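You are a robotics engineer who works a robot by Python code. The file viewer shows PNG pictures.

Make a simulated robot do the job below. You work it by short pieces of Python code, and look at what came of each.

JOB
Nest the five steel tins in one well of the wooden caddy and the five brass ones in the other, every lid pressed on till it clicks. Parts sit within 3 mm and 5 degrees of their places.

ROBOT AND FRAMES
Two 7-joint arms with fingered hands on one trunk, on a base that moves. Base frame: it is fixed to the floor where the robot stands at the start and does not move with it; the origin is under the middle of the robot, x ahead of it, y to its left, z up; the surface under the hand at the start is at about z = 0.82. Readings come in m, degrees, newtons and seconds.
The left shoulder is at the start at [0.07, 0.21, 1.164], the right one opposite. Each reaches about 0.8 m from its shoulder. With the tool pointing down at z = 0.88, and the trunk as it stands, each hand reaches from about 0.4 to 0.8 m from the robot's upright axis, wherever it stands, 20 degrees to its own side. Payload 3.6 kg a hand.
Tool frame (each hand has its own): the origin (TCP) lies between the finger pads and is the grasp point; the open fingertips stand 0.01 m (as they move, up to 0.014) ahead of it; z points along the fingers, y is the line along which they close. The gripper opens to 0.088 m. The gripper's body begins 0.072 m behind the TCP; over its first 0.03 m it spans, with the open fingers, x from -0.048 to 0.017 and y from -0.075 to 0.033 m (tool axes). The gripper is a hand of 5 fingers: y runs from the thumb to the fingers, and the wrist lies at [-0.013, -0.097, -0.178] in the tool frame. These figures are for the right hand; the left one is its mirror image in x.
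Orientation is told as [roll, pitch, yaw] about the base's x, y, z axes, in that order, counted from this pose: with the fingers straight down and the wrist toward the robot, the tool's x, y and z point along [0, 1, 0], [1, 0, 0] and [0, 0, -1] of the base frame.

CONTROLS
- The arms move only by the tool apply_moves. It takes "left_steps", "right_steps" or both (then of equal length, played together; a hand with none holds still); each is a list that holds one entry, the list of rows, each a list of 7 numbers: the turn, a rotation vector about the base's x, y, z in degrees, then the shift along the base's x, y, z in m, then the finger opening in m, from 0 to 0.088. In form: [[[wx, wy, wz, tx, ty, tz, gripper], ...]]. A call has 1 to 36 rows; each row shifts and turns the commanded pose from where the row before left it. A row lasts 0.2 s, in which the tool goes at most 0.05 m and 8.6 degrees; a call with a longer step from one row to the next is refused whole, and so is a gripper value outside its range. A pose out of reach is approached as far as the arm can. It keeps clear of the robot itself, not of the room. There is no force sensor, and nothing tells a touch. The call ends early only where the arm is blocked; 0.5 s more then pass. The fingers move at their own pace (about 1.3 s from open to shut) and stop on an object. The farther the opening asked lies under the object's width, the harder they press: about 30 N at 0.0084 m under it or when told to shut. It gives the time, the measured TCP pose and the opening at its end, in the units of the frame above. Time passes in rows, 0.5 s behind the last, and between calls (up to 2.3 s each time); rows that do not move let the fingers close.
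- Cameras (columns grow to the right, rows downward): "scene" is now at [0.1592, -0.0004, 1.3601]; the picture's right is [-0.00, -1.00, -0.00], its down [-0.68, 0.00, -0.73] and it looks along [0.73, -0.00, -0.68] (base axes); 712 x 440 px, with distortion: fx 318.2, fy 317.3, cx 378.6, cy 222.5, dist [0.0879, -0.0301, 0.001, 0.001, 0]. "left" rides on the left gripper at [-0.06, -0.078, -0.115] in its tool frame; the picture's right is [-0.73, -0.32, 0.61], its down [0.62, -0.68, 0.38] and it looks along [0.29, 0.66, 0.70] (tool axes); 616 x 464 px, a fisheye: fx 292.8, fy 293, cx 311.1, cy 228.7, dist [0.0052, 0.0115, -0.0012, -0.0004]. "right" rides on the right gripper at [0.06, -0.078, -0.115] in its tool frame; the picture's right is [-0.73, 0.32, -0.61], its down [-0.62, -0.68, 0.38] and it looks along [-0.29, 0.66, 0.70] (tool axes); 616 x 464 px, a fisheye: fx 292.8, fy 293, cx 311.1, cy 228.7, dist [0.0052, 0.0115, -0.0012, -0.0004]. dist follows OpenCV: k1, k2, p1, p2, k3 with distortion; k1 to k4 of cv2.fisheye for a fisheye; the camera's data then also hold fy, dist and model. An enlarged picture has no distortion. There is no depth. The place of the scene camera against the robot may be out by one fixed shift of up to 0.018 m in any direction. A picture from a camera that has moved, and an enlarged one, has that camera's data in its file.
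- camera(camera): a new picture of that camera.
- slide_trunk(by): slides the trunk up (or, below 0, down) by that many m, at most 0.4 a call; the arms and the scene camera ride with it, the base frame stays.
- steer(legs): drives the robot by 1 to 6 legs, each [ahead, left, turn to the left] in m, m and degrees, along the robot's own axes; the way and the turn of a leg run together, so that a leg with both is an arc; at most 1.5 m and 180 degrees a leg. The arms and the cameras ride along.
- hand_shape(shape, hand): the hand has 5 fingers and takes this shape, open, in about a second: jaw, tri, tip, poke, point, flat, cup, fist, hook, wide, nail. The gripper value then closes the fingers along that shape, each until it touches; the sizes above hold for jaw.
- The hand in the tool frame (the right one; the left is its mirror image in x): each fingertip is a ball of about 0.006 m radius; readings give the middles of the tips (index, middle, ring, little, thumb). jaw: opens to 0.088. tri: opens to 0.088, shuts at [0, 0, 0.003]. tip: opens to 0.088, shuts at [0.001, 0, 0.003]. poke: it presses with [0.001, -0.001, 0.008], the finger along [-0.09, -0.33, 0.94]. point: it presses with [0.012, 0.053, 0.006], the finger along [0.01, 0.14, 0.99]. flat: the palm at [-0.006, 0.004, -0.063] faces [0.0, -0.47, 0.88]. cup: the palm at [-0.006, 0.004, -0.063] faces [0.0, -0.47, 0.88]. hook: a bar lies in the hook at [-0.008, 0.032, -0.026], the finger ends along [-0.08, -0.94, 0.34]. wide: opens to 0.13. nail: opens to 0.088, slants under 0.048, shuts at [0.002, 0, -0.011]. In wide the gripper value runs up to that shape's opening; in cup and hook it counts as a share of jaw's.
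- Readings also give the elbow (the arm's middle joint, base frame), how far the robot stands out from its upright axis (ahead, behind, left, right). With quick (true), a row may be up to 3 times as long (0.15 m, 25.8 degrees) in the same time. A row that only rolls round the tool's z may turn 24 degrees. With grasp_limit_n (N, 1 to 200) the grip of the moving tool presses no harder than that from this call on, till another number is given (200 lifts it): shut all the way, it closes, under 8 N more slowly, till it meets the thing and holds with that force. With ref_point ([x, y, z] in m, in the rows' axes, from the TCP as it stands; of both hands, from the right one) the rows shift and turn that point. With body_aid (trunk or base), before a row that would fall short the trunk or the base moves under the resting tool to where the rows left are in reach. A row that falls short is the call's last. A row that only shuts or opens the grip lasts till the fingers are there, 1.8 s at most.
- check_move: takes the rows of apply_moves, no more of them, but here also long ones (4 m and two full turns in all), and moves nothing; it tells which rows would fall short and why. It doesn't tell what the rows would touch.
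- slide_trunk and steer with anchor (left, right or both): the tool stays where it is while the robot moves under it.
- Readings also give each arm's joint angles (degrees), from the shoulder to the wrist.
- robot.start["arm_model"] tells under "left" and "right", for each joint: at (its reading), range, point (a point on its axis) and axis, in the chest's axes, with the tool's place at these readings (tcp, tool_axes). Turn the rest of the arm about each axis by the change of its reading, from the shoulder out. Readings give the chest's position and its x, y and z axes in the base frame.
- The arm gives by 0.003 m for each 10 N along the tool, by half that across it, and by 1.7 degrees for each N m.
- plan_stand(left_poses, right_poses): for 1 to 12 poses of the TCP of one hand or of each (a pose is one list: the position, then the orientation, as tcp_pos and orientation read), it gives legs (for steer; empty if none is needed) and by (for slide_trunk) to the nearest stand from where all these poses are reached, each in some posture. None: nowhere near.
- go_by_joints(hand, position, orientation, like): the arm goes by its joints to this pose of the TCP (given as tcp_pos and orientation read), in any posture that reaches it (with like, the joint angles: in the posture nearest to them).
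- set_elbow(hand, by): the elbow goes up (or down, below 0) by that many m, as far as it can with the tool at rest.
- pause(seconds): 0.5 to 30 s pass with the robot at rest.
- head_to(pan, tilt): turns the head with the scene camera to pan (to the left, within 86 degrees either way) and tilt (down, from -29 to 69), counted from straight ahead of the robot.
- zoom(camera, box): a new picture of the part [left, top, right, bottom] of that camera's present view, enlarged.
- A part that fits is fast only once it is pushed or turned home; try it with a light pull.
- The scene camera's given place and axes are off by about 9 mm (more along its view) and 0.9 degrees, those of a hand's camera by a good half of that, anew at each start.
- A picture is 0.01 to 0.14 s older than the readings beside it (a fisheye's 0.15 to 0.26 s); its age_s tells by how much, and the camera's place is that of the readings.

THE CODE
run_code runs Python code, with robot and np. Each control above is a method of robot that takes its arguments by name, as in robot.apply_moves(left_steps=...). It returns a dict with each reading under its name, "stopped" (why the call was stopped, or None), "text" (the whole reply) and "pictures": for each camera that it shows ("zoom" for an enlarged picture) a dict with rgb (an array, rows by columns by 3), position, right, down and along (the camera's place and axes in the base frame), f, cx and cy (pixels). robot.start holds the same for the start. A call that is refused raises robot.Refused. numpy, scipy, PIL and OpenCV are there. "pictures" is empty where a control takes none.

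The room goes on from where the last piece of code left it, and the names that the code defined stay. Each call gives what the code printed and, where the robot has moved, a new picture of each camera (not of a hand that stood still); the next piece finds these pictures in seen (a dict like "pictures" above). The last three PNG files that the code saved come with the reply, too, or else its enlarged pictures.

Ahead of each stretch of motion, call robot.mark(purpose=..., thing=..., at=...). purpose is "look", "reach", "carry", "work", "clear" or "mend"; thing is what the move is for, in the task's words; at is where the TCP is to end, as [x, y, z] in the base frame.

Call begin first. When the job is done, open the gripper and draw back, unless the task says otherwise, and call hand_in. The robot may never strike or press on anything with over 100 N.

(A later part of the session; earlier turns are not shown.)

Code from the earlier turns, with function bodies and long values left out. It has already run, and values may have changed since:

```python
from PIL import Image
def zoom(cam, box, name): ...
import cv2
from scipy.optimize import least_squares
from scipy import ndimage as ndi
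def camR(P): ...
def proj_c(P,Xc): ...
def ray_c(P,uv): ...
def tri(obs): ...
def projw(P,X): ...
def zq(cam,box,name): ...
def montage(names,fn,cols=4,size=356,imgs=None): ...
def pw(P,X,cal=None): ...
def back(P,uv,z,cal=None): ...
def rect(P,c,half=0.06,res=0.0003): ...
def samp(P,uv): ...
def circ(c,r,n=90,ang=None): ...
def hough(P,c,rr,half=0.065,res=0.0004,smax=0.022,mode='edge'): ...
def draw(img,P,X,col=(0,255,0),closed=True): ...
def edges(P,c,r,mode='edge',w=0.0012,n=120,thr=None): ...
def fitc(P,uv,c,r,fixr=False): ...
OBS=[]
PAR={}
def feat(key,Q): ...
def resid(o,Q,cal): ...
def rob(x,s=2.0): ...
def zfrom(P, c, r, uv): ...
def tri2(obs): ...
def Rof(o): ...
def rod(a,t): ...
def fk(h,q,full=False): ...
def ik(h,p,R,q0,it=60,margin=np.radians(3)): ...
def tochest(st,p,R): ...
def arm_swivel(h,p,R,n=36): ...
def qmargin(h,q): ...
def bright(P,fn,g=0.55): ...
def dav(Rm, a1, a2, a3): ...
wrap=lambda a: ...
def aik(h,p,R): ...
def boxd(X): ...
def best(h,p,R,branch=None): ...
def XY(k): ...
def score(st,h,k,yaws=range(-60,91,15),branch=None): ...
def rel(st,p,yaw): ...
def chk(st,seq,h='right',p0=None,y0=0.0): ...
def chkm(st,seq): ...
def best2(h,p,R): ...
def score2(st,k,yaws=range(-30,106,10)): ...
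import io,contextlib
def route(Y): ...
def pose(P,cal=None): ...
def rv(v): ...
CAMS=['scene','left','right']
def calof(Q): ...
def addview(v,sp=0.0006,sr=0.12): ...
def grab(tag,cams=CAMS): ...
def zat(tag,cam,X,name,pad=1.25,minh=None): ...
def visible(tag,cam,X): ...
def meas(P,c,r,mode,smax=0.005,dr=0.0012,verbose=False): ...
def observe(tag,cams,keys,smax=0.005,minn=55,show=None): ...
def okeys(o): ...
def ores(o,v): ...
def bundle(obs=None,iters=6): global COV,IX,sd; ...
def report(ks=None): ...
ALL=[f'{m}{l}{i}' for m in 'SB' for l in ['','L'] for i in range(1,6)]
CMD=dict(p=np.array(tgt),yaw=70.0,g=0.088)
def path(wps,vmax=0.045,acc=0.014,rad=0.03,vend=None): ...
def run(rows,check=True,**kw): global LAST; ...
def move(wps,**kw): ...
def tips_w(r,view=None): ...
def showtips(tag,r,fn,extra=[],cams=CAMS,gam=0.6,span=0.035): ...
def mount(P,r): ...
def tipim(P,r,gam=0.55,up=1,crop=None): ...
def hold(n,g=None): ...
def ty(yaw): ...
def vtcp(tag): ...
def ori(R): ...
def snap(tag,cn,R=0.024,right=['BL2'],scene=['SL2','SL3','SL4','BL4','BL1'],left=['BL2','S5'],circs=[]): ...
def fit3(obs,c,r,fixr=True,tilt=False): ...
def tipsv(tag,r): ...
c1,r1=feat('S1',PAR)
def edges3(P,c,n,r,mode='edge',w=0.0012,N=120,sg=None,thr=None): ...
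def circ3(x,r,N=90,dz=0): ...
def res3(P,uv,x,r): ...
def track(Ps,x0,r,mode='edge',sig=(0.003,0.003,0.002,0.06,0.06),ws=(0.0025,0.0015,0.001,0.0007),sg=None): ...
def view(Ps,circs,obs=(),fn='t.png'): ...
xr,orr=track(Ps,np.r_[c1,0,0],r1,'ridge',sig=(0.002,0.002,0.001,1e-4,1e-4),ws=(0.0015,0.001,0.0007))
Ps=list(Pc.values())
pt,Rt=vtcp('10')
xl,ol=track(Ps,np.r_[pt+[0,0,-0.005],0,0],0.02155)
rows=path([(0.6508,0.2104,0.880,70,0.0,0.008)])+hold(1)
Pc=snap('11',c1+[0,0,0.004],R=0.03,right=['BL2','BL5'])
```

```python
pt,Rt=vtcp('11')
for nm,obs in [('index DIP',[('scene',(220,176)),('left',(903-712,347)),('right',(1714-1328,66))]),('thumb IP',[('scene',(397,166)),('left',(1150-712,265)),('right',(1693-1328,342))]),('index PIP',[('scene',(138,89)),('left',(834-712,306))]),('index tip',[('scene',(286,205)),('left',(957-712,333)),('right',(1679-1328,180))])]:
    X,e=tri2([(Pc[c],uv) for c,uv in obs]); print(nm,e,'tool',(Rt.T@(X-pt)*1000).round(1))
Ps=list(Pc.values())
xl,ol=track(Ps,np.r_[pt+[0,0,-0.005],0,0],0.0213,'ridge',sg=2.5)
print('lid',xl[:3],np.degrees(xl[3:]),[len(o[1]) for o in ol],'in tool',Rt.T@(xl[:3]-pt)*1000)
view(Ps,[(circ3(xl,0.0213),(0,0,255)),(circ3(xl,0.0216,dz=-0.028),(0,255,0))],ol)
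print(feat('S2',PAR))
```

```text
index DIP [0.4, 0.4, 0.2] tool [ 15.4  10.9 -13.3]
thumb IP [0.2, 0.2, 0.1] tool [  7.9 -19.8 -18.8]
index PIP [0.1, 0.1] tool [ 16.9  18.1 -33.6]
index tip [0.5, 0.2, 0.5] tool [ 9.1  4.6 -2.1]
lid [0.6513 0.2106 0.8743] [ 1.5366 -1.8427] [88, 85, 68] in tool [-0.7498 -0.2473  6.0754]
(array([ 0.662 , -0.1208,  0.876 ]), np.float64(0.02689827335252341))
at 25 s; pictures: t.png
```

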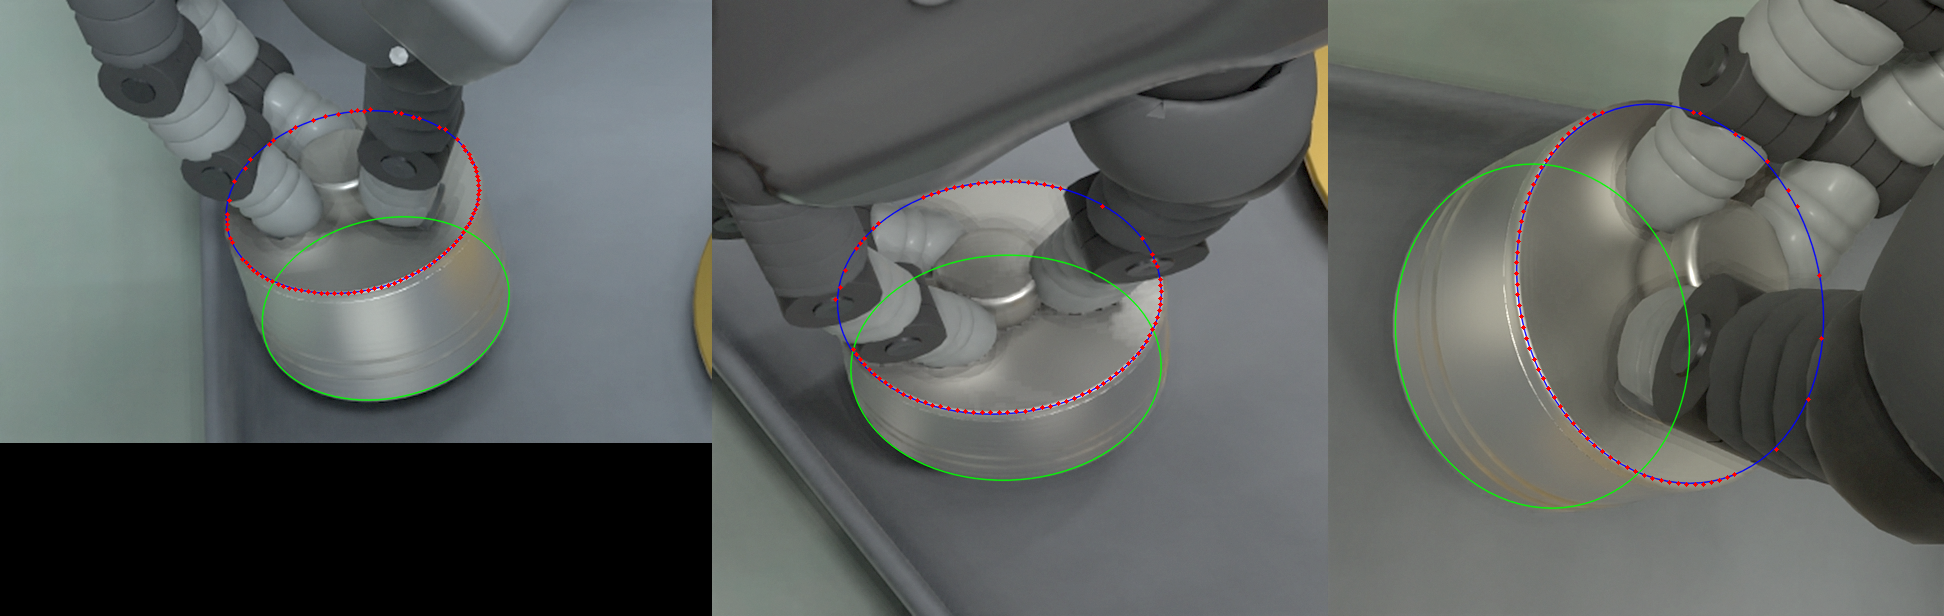

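```python
c2,r2=feat('S2',PAR)
robot.mark(purpose='carry',thing='smallest steel tin',at=[float(c2[0]),float(c2[1]),0.867])
p=CMD['p']
rows=path([(p[0],p[1]-0.03,0.93,70,0.0),(c2[0],c2[1],0.93,70,0.0),(c2[0],c2[1],0.919,70,0,0.012)],rad=[0.03,0.01],vmax=0.04,acc=0.012)+hold(1)
r=run(rows)
Pc=snap('12',c2+[0,0,0.012],R=0.036,right=['SL2','SL3','BL4','BL5'],scene=['SL2','SL4','BL5','BL1','BL2'],left=['BL2','S5','BL5'])
```

```text
t=28.7 rows=13 stopped=None cmd=[ 0.662  -0.1208  0.919 ] tcp-cmd=[-0.2  2.2  1.7] ori=[-0.1, 0.1, 70.0] w=0.004 q=[100.9, 73.9, -115.2, 103.0, 110.6, -42.3, -35.2]
   tips [0.0069, 0.0055, 0.0031] [-0.0078, 0.0099, 0.0038] [-0.0009, -0.0111, 0.0027]
vtcp [ 0.6624 -0.1194  0.9205] [ 0.23  0.07 69.96] -cmd [0.3 1.4 1.5]
at 29 s; pictures: scene, right, t.png
```

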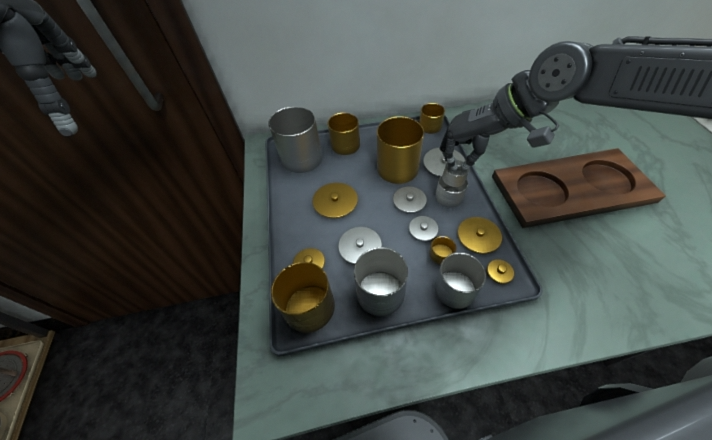

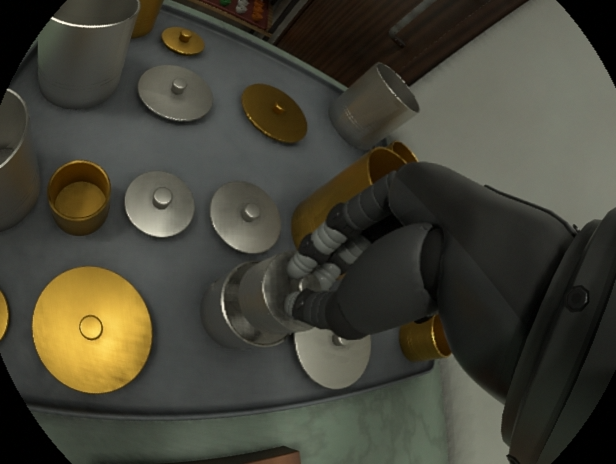

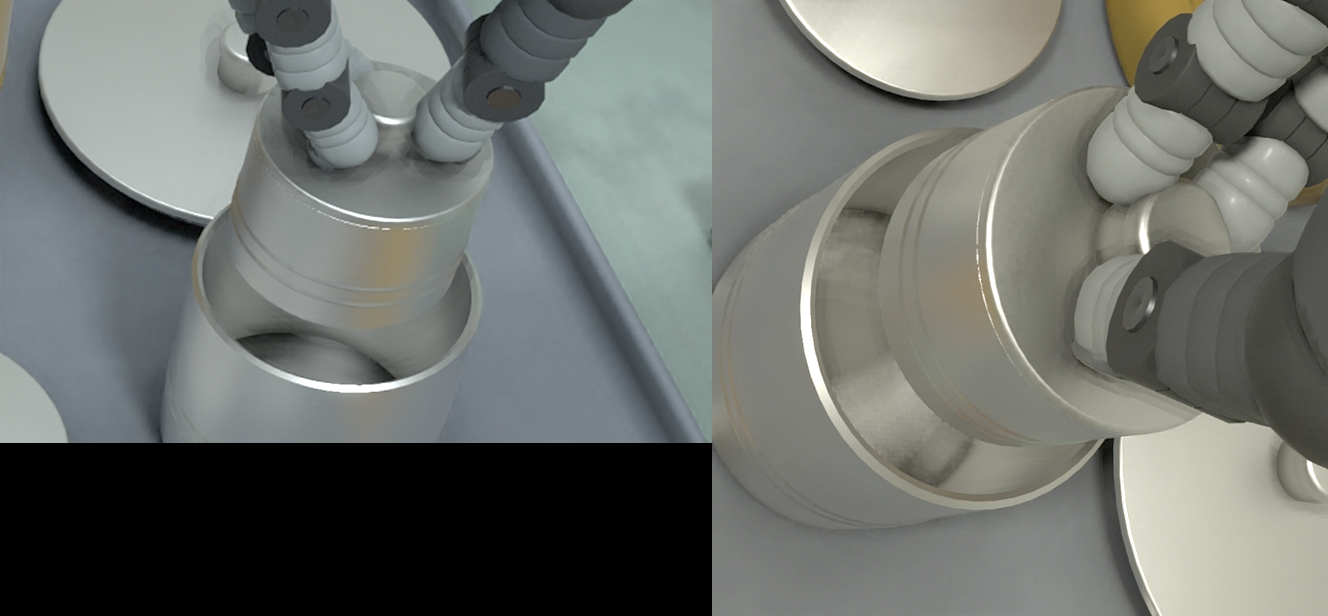

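```python
def heldfit(tag,Ps,rl,dz0=0.006,tilt0=(0,0)):
    pt,Rt=vtcp(tag)
    xl,ol=track(Ps,np.r_[pt+[0,0,-dz0],tilt0],rl-0.00025,'ridge',sg=2.5,sig=(0.002,0.002,0.0015,0.05,0.05))
    print('lid',xl[:3],'tilt',np.degrees(xl[3:]).round(2),[len(o[1]) for o in ol],'in tool',(Rt.T@(xl[:3]-pt)*1000).round(2))
    return xl,ol
def rimfit(Ps,c,r):
    xr,o=track(Ps,np.r_[c,0,0],r,'ridge',sig=(0.002,0.002,0.0004,1e-4,1e-4),ws=(0.0015,0.001,0.0007))
    print('rim',xr[:3],[len(a[1]) for a in o],'vs map',((xr[:3]-c)*1000).round(1)); return xr,o
Ps=list(Pc.values()); c2,r2=feat('S2',PAR)
xl,ol=heldfit('12',Ps,0.02155); xr,orr=rimfit(Ps,c2,r2)
bot=circ3(xl,0,1,dz=-0.0285)[0]; print('bottom-rim',(bot-xr[:3])*1000)
view(Ps,[(circ3(xl,0.0213),(0,0,255)),(circ3(xl,0.0216,dz=-0.028),(0,255,0)),(circ3(xr,r2),(0,255,255))],ol+orr)
```

```text
lid [ 0.663  -0.1206  0.9146] tilt [ 1.18 -2.32] [84, 68] in tool [-1.03 -0.92  5.92]
rim [ 0.6615 -0.1206  0.8766] [54, 51] vs map [-0.3 -0.2  0.4]
bottom-rim [0.8536 1.1501 9.5253]
at 29 s; pictures: t.png
```

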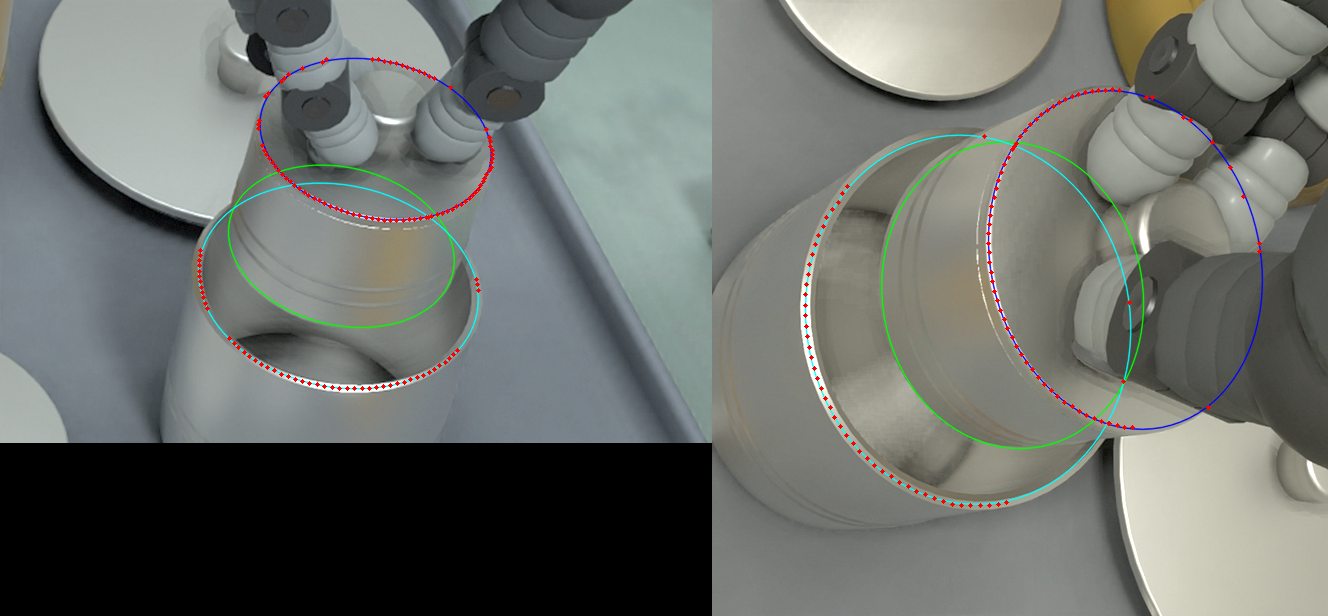

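```python
p=CMD['p']+[-0.001,-0.0003,0]
rows=path([(p[0],p[1],0.910,70,0.0,0.012),(p[0],p[1],0.878,70,0.0,0.012),(p[0],p[1],0.8672,70,0.0,0.006)],rad=0.003)+hold(1)
r=run(rows)
Pc=snap('13',c2+[0,0,-0.006],R=0.032,right=['SL2','SL3','BL4'],scene=['SL2','SL4','BL5','BL1','BL2'],left=[])
Ps=list(Pc.values()); xl,ol=heldfit('13',Ps,0.02155); xr,orr=rimfit(Ps,c2,r2); print((xl-xr)[:3]*1000)
view(Ps,[(circ3(xl,0.0213),(0,0,255))])
```

```text
t=30.7 rows=7 stopped=None cmd=[ 0.661  -0.1211  0.8672] tcp-cmd=[1.1 0.4 2.7] ori=[-0.1, -0.1, 69.9] w=0.0043 q=[96.2, 71.4, -119.2, 100.1, 112.7, -34.4, -40.2]
   tips [0.0069, 0.0055, 0.0031] [-0.0078, 0.0089, 0.0039] [-0.0009, -0.0111, 0.0027]
vtcp [ 0.6615 -0.1202  0.8698] [ 0.05 -0.08 70.  ] -cmd [0.5 0.9 2.6]
lid [ 0.6633 -0.1205  0.8638] tilt [-1.54 -3.95] [30, 41] in tool [-1.82  0.3   5.99]
rim [ 0.6617 -0.1201  0.876 ] [21, 10] vs map [-0.1  0.3 -0.3]
[  1.6237  -0.3836 -12.1943]
at 31 s; pictures: scene, right, t.png
```

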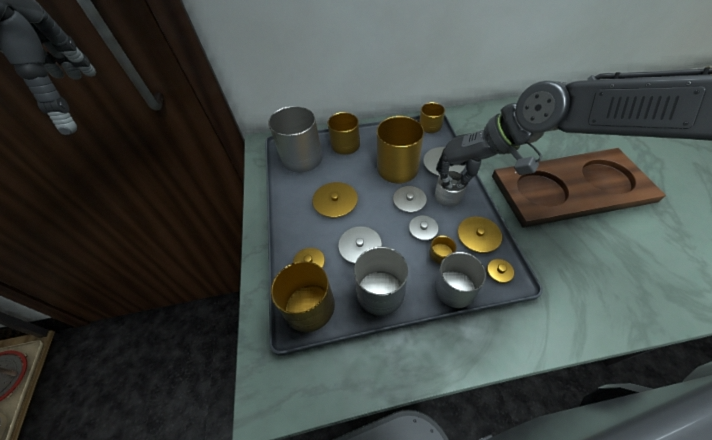

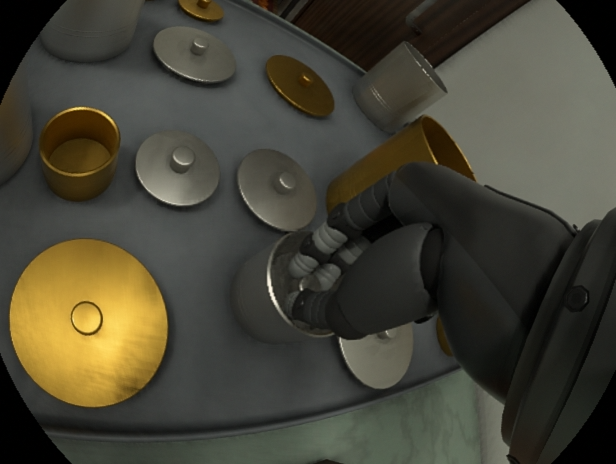

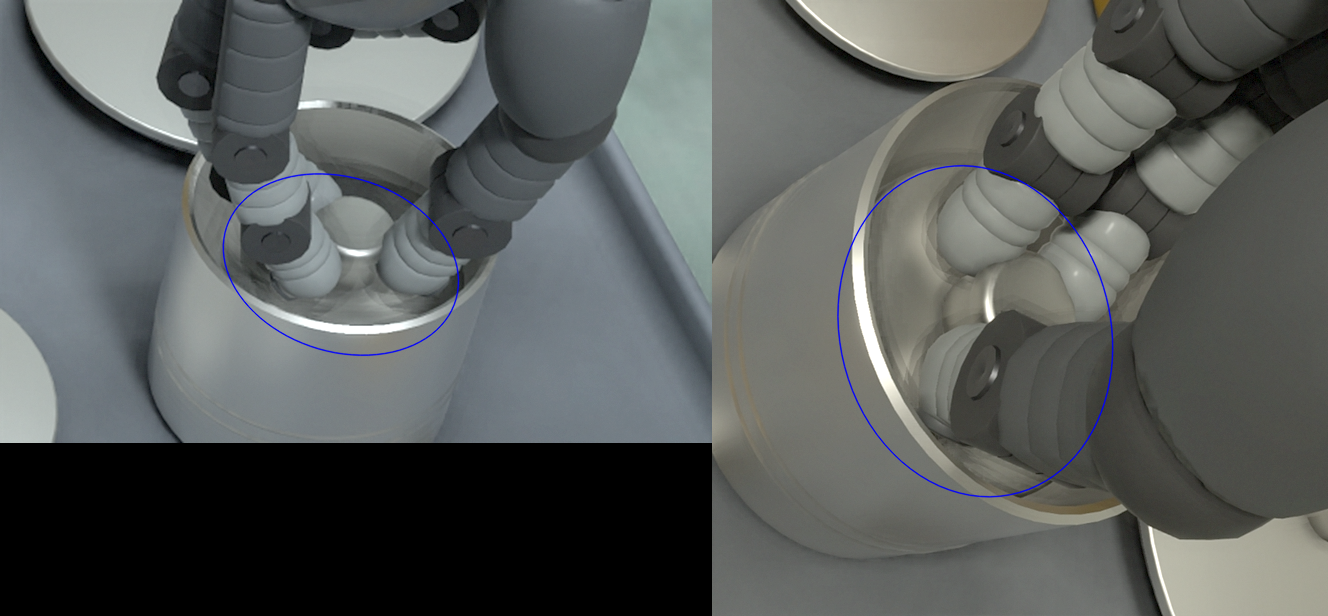

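```python
p=CMD['p'].copy()
robot.mark(purpose='clear',thing='smallest steel tin',at=[float(p[0]),float(p[1]),0.905])
rows=[[0,0,0,0,0,0.001,0.0]]+hold(1,0.017)
CMD['g']=0.017; CMD['p']=p+[0,0,0.001]
rows+=path([(p[0],p[1],0.878,70,0.017,0.007),(p[0],p[1],0.905,70,0.024,0.02)])+hold(1,0.024)
CMD['p']=p
r=run(rows)
Pc=snap('14',c2+[0,0,-0.01],R=0.03,right=['SL2','SL3','BL4'],scene=['SL2','SL4','BL5','BL1','BL2'],left=[])
```

```text
t=33.6 rows=7 stopped=None cmd=[ 0.661  -0.1211  0.905 ] tcp-cmd=[0.3 2.2 0.4] ori=[-0.1, 0.1, 70.0] w=0.021 q=[100.3, 73.5, -117.0, 102.6, 110.9, -40.1, -36.3]
   tips [0.0063, 0.0134, 0.0028] [-0.0086, 0.0149, 0.002] [0.0002, -0.0112, 0.001]
vtcp [ 0.6613 -0.1204  0.9057] [ 0.16  0.14 69.93] -cmd [0.2 0.7 0.7]
at 34 s; pictures: scene, right, t.png
```

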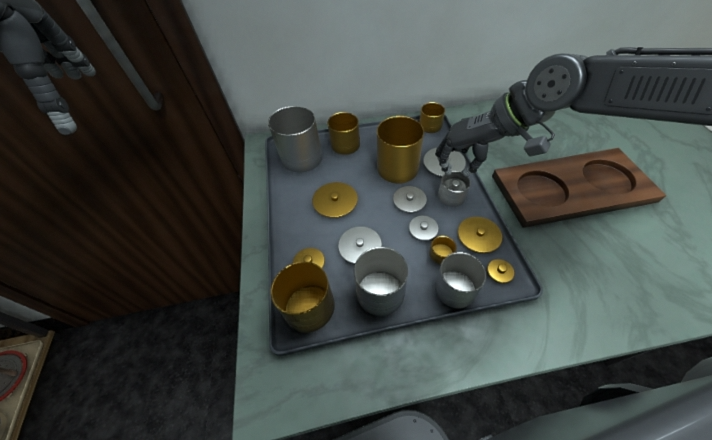

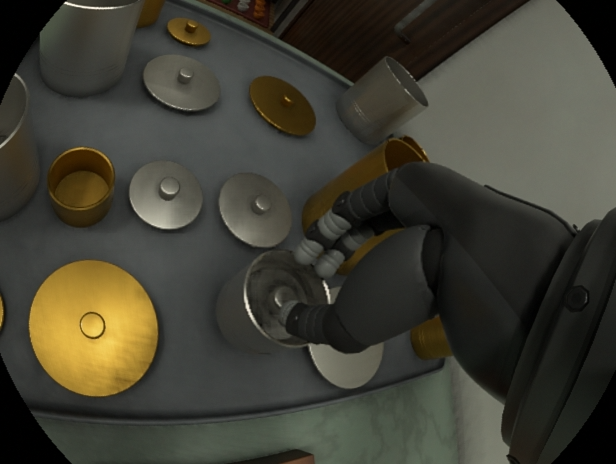

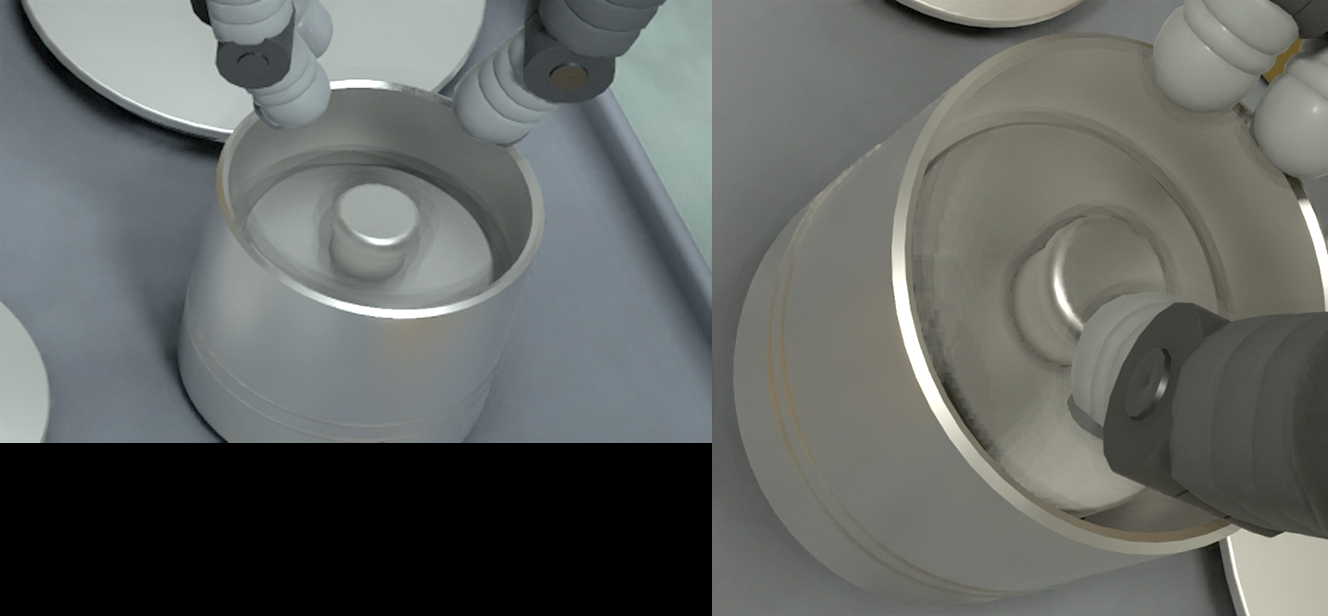

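```python
Ps=list(Pc.values())
m=[meas(P,c2+[0,-0.004,0],r2,'ridge',smax=0.005,dr=0.0003) for P in Ps]; print([(a[0],a[1],len(a[2])) for a in m])
xr,orr=rimfit(Ps,np.mean([a[0] for a in m],0),r2)
xi,oi=track(Ps,np.r_[xr[:2],0.863,0,0],0.02155,'edge',sig=(0.003,0.003,0.001,1e-4,1e-4),ws=(0.003,0.002,0.001,0.0007))
print('inner lid',xi[:3],[len(a[1]) for a in oi],(xi-xr)[:3]*1000)
P=Pc['scene']
for z in [0.8715,0.8725,0.8735]: print('knob top',z,(back(P,[(377,213)],z)[0]-xr[:3])*1000,(back(Pc['right'],[(1111-712,276)],z)[0]-xr[:3])*1000)
print(tri2([(P,(377,213)),(Pc['right'],(1111-712,276))]))
pt,Rt=vtcp('14')
for nm,obs in [('index',[('scene',(292,92)),('right',(1207-712,60))]),('thumb',[('scene',(494,103)),('right',(1130-712,360))])]:
    X,e=tri2([(Pc[c],uv) for c,uv in obs]); print(nm,e,'tool',(Rt.T@(X-pt)*1000).round(1))
view(Ps,[(circ3(xi,0.02155),(0,0,255)),(circ3(xi,0.007,dz=0.01),(0,0,255)),(circ3(xr,r2),(0,255,255))],oi)
```

```text
[(array([ 0.6637, -0.125 ,  0.8762]), np.float64(0.02660273672530407), 71), (array([ 0.6628, -0.1247,  0.8762]), np.float64(0.026274889797914463), 41)]
rim [ 0.6642 -0.1249  0.8759] [56, 16] vs map [ 0.9 -0.  -0.3]
inner lid [ 0.6624 -0.1252  0.8628] [55, 7] [ -1.7444  -0.268  -13.0792]
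knob top 0.8715 [-0.0493 -0.659  -4.4093] [ 7.6543  9.0225 -4.4093]
knob top 0.8725 [-0.9527 -0.308  -3.4093] [ 7.053   8.6559 -3.4093]
knob top 0.8735 [-1.8561  0.043  -2.4093] [ 6.4516  8.2893 -2.4093]
(array([ 0.6612, -0.1217,  0.881 ]), [4.5, 4.5])
index [0.1, 0.1] tool [ 8.1 14.9 -1.8]
thumb [0.7, 0.7] tool [  1.8 -17.4  -2.3]
at 34 s; pictures: t.png
```

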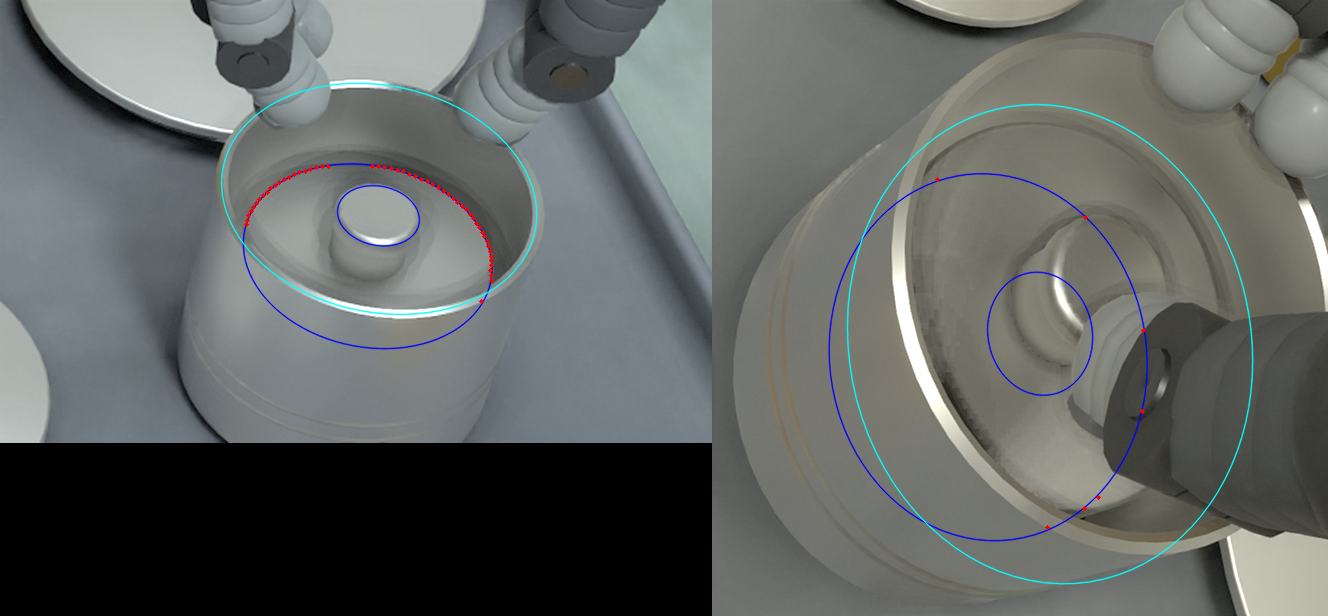

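```python
for cam,P in Pc.items():
    for z in np.arange(0.876,0.905,0.003):
        b=hough(P,np.array([0.662,-0.123,z]),[r2],half=0.045,res=0.0003,smax=0.014,mode='ridge')
        print(cam,round(z,3),round(float(b[0]),4),b[1])
print(r['text'])
```

```text
scene 0.876 0.0088 [ 0.6644 -0.1257  0.876 ]
scene 0.879 0.0082 [ 0.6617 -0.1248  0.879 ]
scene 0.882 0.0067 [ 0.659  -0.1236  0.882 ]
scene 0.885 0.0062 [ 0.6563 -0.1212  0.885 ]
scene 0.888 0.0062 [ 0.6536 -0.1203  0.888 ]
scene 0.891 0.0059 [ 0.6512 -0.1191  0.891 ]
scene 0.894 0.0064 [ 0.6488 -0.1179  0.894 ]
scene 0.897 0.0025 [ 0.6509 -0.1209  0.897 ]
scene 0.9 0.0027 [ 0.6752 -0.1353  0.9   ]
scene 0.903 0.0025 [ 0.6722 -0.1344  0.903 ]
right 0.876 0.0056 [ 0.6677 -0.1158  0.876 ]
right 0.879 0.006 [ 0.6665 -0.1167  0.879 ]
right 0.882 0.006 [ 0.6656 -0.1179  0.882 ]
right 0.885 0.0051 [ 0.6644 -0.1203  0.885 ]
right 0.888 0.0057 [ 0.6632 -0.1212  0.888 ]
right 0.891 0.0043 [ 0.662  -0.1221  0.891 ]
right 0.894 0.0072 [ 0.6611 -0.1227  0.894 ]
right 0.897 0.0078 [ 0.6599 -0.1239  0.897 ]
right 0.9 0.0059 [ 0.6587 -0.1242  0.9   ]
right 0.903 0.0048 [ 0.6572 -0.1245  0.903 ]
time: 33.6
left_tcp_pos: [0.5494, 0.3316, 1.1352]
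left_orientation: [0.0, 0.2, 17.9]
left_width: 0.088
left_shape: jaw
left_fingertips: [[-0.0053, 0.0492, 0.0024], [0.0092, 0.0504, 0.0031], [0.0232, 0.0501, 0.0005], [0.0359, 0.0481, -0.0157], [0.0, -0.0501, 0.0007]]
left_joint angles: [117.7, 47.5, -96.2, 110.8, 79.4, -80.1, 64.5]
left_elbow: [0.2315, 0.5016, 1.2664]
right_tcp_pos: [0.6613, -0.1189, 0.9054]
right_orientation: [-0.1, 0.1, 70.0]
right_width: 0.021
right_shape: tri
right_fingertips: [[0.0063, 0.0134, 0.0028], [-0.0086, 0.0149, 0.002], [-0.02, -0.0063, -0.0471], [-0.0305, -0.007, -0.0542], [0.0002, -0.0112, 0.001]]
right_joint angles: [100.3, 73.5, -117.0, 102.6, 110.9, -40.1, -36.3]
right_elbow: [0.4247, -0.3974, 1.1719]
right joints allow a turn about the tool's z of: [150.0, -70.0]
trunk travel left (down, up): [-0.7, 0.24]
robot x, y, heading: [0.0961, 0.0199, 17.8]
stands out: [0.59, 0.267, 0.482, 0.566]
chest position: [0.1008, 0.0207, 1.1656]
chest axes: [[0.9519, 0.3064, -0.0026], [-0.3064, 0.9519, 0.0006], [0.0026, 0.0002, 1.0]]
head pan, tilt: [-20.1, 54.9]
at 34 s; pictures: none, as the robot has not moved
```

```python
robot.mark(purpose='look',thing='second steel tin',at=[float(a) for a in CMD['p']])
r=robot.pause(seconds=0.5); print(r['right_fingertips'],r['right_width'])
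Pc=snap('15',c2+[0,0,-0.01],R=0.033,right=['SL2','SL3','BL4'],scene=['SL2','SL4','BL5','BL1','BL2'],left=[])
Ps=list(Pc.values())
m=[meas(P,c2+[0.002,-0.004,0],r2,'ridge',smax=0.007,dr=0.0003) for P in Ps]; print([(a[0],a[1],len(a[2])) for a in m])
xr,orr=rimfit(Ps,np.mean([a[0] for a in m],0),r2)
xi,oi=track(Ps,np.r_[xr[:2],0.863,0,0],0.02155,'edge',sig=(0.003,0.003,0.001,1e-4,1e-4),ws=(0.003,0.002,0.001,0.0007))
print('inner lid',xi[:3],[len(a[1]) for a in oi],(xi-xr)[:3]*1000)
view(Ps,[(circ3(xi,0.02155),(0,0,255)),(circ3(xi,0.007,dz=0.01),(0,0,255)),(circ3(xr,r2),(0,255,255))],oi)
```

```text
[[0.007, 0.0177, 0.0028], [-0.0085, 0.0185, 0.0046], [-0.0209, -0.0057, -0.0465], [-0.03, -0.0077, -0.0519], [-0.0005, -0.018, 0.0027]] 0.0249
vtcp [ 0.6615 -0.1205  0.9061] [ 0.18  0.13 69.93] -cmd [0.4 0.6 1.1]
[(array([ 0.6639, -0.1255,  0.8762]), np.float64(0.026808178479618548), 63), (array([ 0.6641, -0.1258,  0.8762]), np.float64(0.027055949567751186), 96)]
rim [ 0.6639 -0.1257  0.8763] [51, 82] vs map [-0.1 -0.1  0. ]
inner lid [ 0.6651 -0.1262  0.8639] [66, 76] [  1.2734  -0.4708 -12.345 ]
at 34 s; pictures: scene, right, t.png
```

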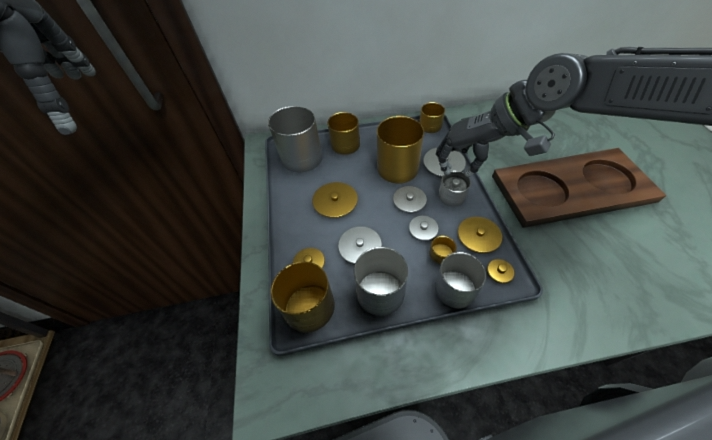

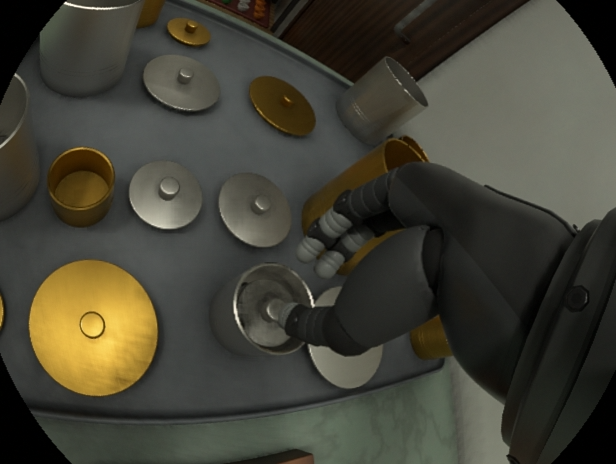

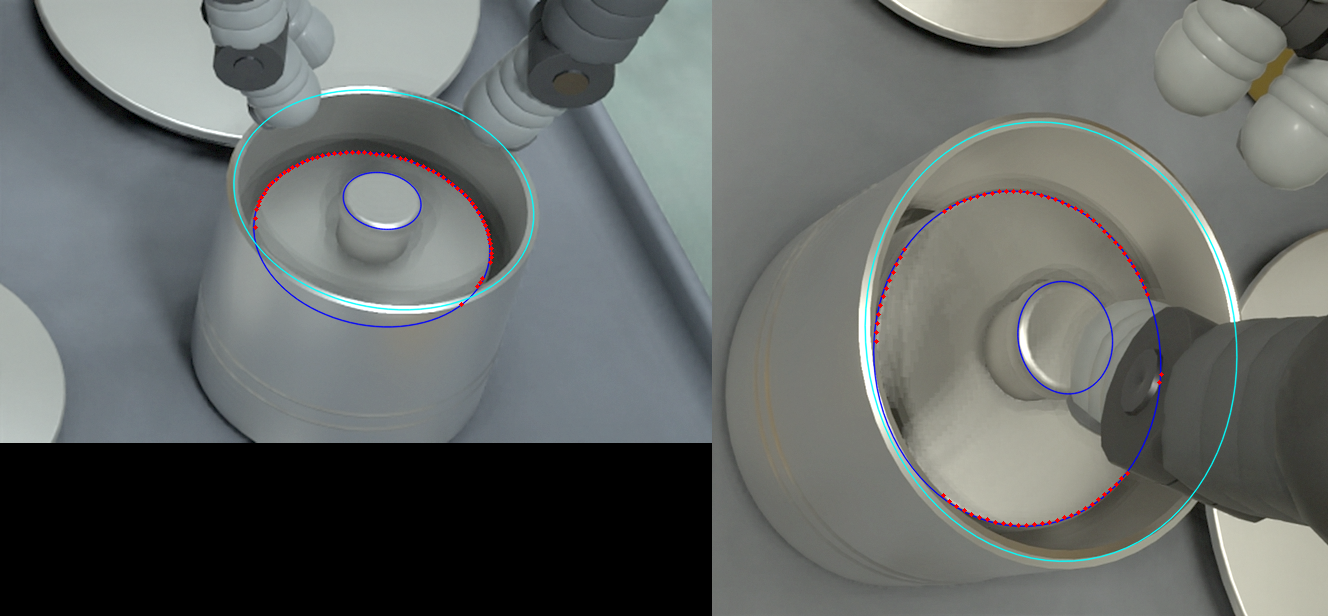

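```python
def path(wps,vmax=0.045,acc=0.014,rad=0.03):
    """wps: (x,y,z,yaw,g[,vcap]); g of a waypoint is given in one step once the corner before it is passed"""
    P=[np.r_[CMD['p'],CMD['yaw'],wps[0][4],vmax]]+[np.r_[w[:5],w[5] if len(w)>5 else vmax].astype(float) for w in wps]
    D=[P[0].copy()]; D[0][5]=P[1][5]
    def seg(a,b,v,g):
        n=max(2,int(np.linalg.norm(b[:3]-a[:3])/0.001)+int(abs(b[3]-a[3])*2)+1)
        for t in np.linspace(0,1,n)[1:]: x=a+(b-a)*t; x[5]=v; x[4]=g; D.append(x)
    cur=P[0]
    for i in range(1,len(P)):
        if i<len(P)-1:
            l1=np.linalg.norm(P[i][:3]-P[i-1][:3]); l2=np.linalg.norm(P[i+1][:3]-P[i][:3])
            rr=rad[i-1] if hasattr(rad,'__len__') else rad
            a=P[i]+(P[i-1]-P[i])*min(rr/max(l1,1e-9),0.5); b=P[i]+(P[i+1]-P[i])*min(rr/max(l2,1e-9),0.5)
            seg(cur,a,P[i][5],P[i][4])
            for t in np.linspace(0,1,40)[1:]:
                x=(1-t)**2*a+2*t*(1-t)*P[i]+t*t*b; x[5]=P[i][5]*(1-t)+P[i+1][5]*t; x[4]=P[i][4]; D.append(x)
            cur=b
        else: seg(cur,P[i],P[i][5],P[i][4])
    D=np.array(D); d=np.diff(D,axis=0); dl=np.linalg.norm(d[:,:3],axis=1)
    ds=np.maximum(np.maximum(dl,np.abs(d[:,3])/8.0*D[1:,5]),1e-9)
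    v=D[:,5].copy(); v[0]=v[-1]=min(0.004,v.min())
    for i in range(1,len(v)): v[i]=min(v[i],np.sqrt(v[i-1]**2+2*acc*ds[i-1]))
    for i in range(len(v)-2,-1,-1): v[i]=min(v[i],np.sqrt(v[i+1]**2+2*acc*ds[i]))
    T=np.r_[0,np.cumsum(ds/((v[1:]+v[:-1])/2))]; n=max(1,int(np.ceil(T[-1]-1e-6))); tt=np.linspace(0,T[-1],n+1)
    S=np.stack([np.interp(tt,T,D[:,j]) for j in range(4)],1); G=D[np.minimum(np.searchsorted(T,tt),len(D)-1),4]
    return [[0.,0.,float(S[i+1,3]-S[i,3]),*map(float,S[i+1,:3]-S[i,:3]),float(G[i+1])] for i in range(n)]
def withhold(rows,n=1): return rows+[[0.,0.,0.,0.,0.,0.,rows[-1][6]] for _ in range(n)]
MAP={k:feat(k,PAR)[0] for k in ALL}; RAD={k:feat(k,PAR)[1] for k in ALL}
MOVED={'SL1','S1','S2'}; MAP['S2']=xr[:3].copy()
def M(k): return MAP[k].copy() if k in MOVED else feat(k,PAR)[0]
LIDS=[k for k in ALL if k[1]=='L']
TAG=[15]
def look(cn,R=0.03,skip=(),tins=False):
    TAG[0]+=1; tag=str(TAG[0]); grab(tag)
    ks=[k for k in (ALL if tins else LIDS) if k not in MOVED and k not in skip]
    n0=len(OBS)
    with contextlib.redirect_stdout(io.StringIO()):
        observe(tag,['right','scene'],ks,minn=75,smax=0.004); observe(tag,['left'],[k for k in ['BL2','BL5'] if k in ks],minn=75,smax=0.004)
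    bundle()
    bad=[o for o in OBS[n0:] if o['rms']>0.35]
    if bad:
        print('dropped',[(o['pic'],round(o['rms'],2)) for o in bad]); OBS[:]=[o for o in OBS if not any(o is b for b in bad)]; bundle()
    p,Rr=vtcp(tag); print('tag',tag,'refs',[o['pic'].split('_',1)[1] for o in OBS[n0:]]); print('vtcp',p,ori(Rr).round(2),'-cmd',((p-CMD['p'])*1000).round(1))
    out={}
    for cam in CAMS:
        X=np.vstack([circ(cn+[0,0,0.018],R,12),circ(cn-[0,0,0.005],R,12)])
        if visible(tag,cam,X)<0.6: continue
        out[cam]=zat(tag,cam,X,f'{tag}_{cam}_c',pad=1.0,minh=14)
    return tag,out
def lid_hover_check(k):
    c=M(k); tag,Pc=look(c,R=RAD[k]+0.004); Ps=list(Pc.values()); c=M(k)
    x,o=track(Ps,np.r_[c,0,0],RAD[k],'edge',sig=(0.002,0.002,0.0003,1e-4,1e-4),ws=(0.0015,0.001,0.0007))
    pt,Rt=vtcp(tag); print('lid',x[:3],[len(a[1]) for a in o],'vs map',((x[:3]-c)*1000).round(1),'in tool',(Rt.T@(x[:3]-pt)*1000).round(1))
    view(Ps,[(circ3(x,RAD[k]),(0,0,255))],o)
    off=pt-CMD['p']; goal=np.r_[x[:2]+0.001*ty(CMD['yaw']),x[2]+0.0057]-off
    print('goal',goal); return goal
c=M('SL2'); xy=c[:2]+0.001*ty(70)
robot.mark(purpose='reach',thing='lid of the second steel tin',at=[float(xy[0]),float(xy[1]),0.844])
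r=run(withhold(path([(xy[0],xy[1],0.895,70,0.024),(xy[0],xy[1],0.863,70,0.024,0.015)],rad=0.02,vmax=0.035)))
goal=lid_hover_check('SL2')
```

```text
t=35.7 rows=7 stopped=None cmd=[ 0.5841 -0.0568  0.863 ] tcp-cmd=[0.  0.3 0.3] ori=[-0.1, 0.1, 70.0] w=0.0249 q=[97.5, 70.6, -122.8, 119.3, 81.0, -29.5, -3.3]
   tips [0.007, 0.0177, 0.0028] [-0.0085, 0.0185, 0.0046] [-0.0005, -0.018, 0.0027]
tag 16 refs ['right_SL2', 'scene_SL2', 'scene_SL4', 'scene_BL1', 'scene_BL4', 'left_BL2', 'left_BL5']
vtcp [ 0.5852 -0.0557  0.8652] [-0.12  0.03 69.97] -cmd [1.1 1.1 2.2]
lid [ 0.5836 -0.0578  0.8378] [84, 104] vs map [-0.   0.1 -0.1] in tool [ 0.8 -2.4 27.4]
goal [ 0.5828 -0.0579  0.8413]
at 36 s; pictures: scene, right, t.png
```

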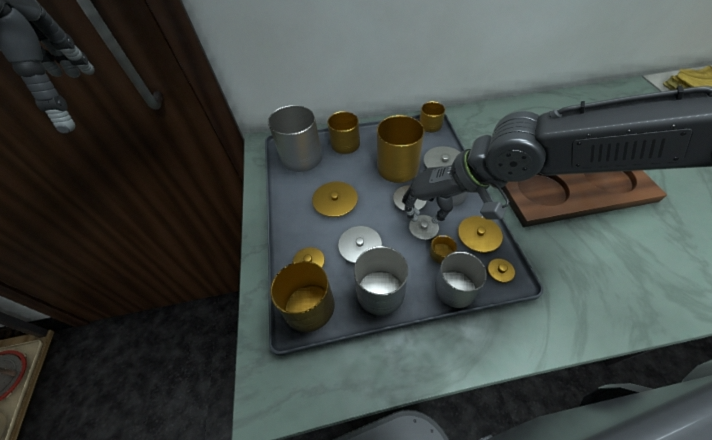

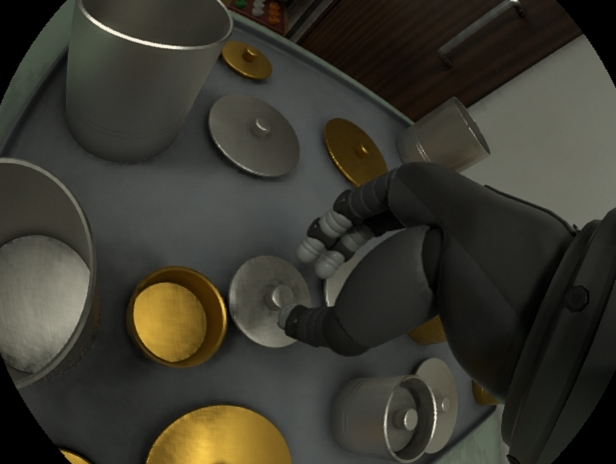

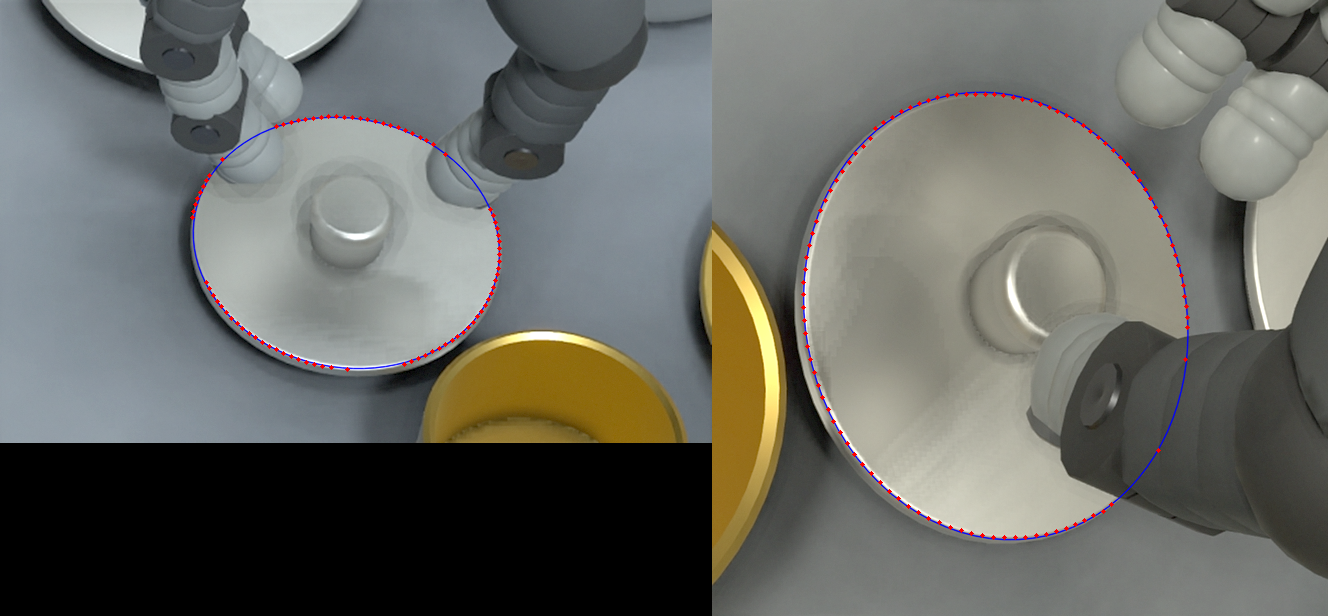

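```python
def grip_rows(goal,yaw):
    rows=path([(goal[0],goal[1],goal[2],yaw,0.024,0.010)])
    return rows+[[0.,0,0,0,0,0,0.024],[0.,0,0,0,0,0,0.0],[0.,0,0,0,0,0,0.0]]
goal[2]=0.8423; goal[:2]+=[0.0004,0.0003]
r=run(grip_rows(goal,70),grasp_limit_n=12)
MOVED.add('SL2'); c=feat('SL2',PAR)[0]
tag,Pc=look(c,R=0.032); Ps=list(Pc.values()); xl,ol=heldfit(tag,Ps,RAD['SL2']); view(Ps,[(circ3(xl,RAD['SL2']-0.00025),(0,0,255))])
```

```text
t=37.9 rows=6 stopped=None cmd=[ 0.5832 -0.0576  0.8423] tcp-cmd=[ 0.5 -0.1  1.4] ori=[-0.1, 0.1, 70.0] w=0.0023 q=[94.4, 69.4, -123.3, 117.8, 78.3, -26.7, -2.2]
   tips [0.0072, 0.0057, 0.0041] [-0.0073, 0.0105, 0.0034] [-0.0001, -0.011, 0.0031]
tag 17 refs ['scene_SL4', 'scene_SL5', 'scene_BL1', 'scene_BL4', 'left_BL2', 'left_BL5']
vtcp [ 0.584  -0.0581  0.8432] [ 0.15  0.07 69.91] -cmd [ 0.8 -0.4  0.9]
lid [ 0.5854 -0.0585  0.8351] tilt [-1.82 -1.55] [47, 55] in tool [-1.54  0.04  8.17]
at 38 s; pictures: scene, right, t.png
```

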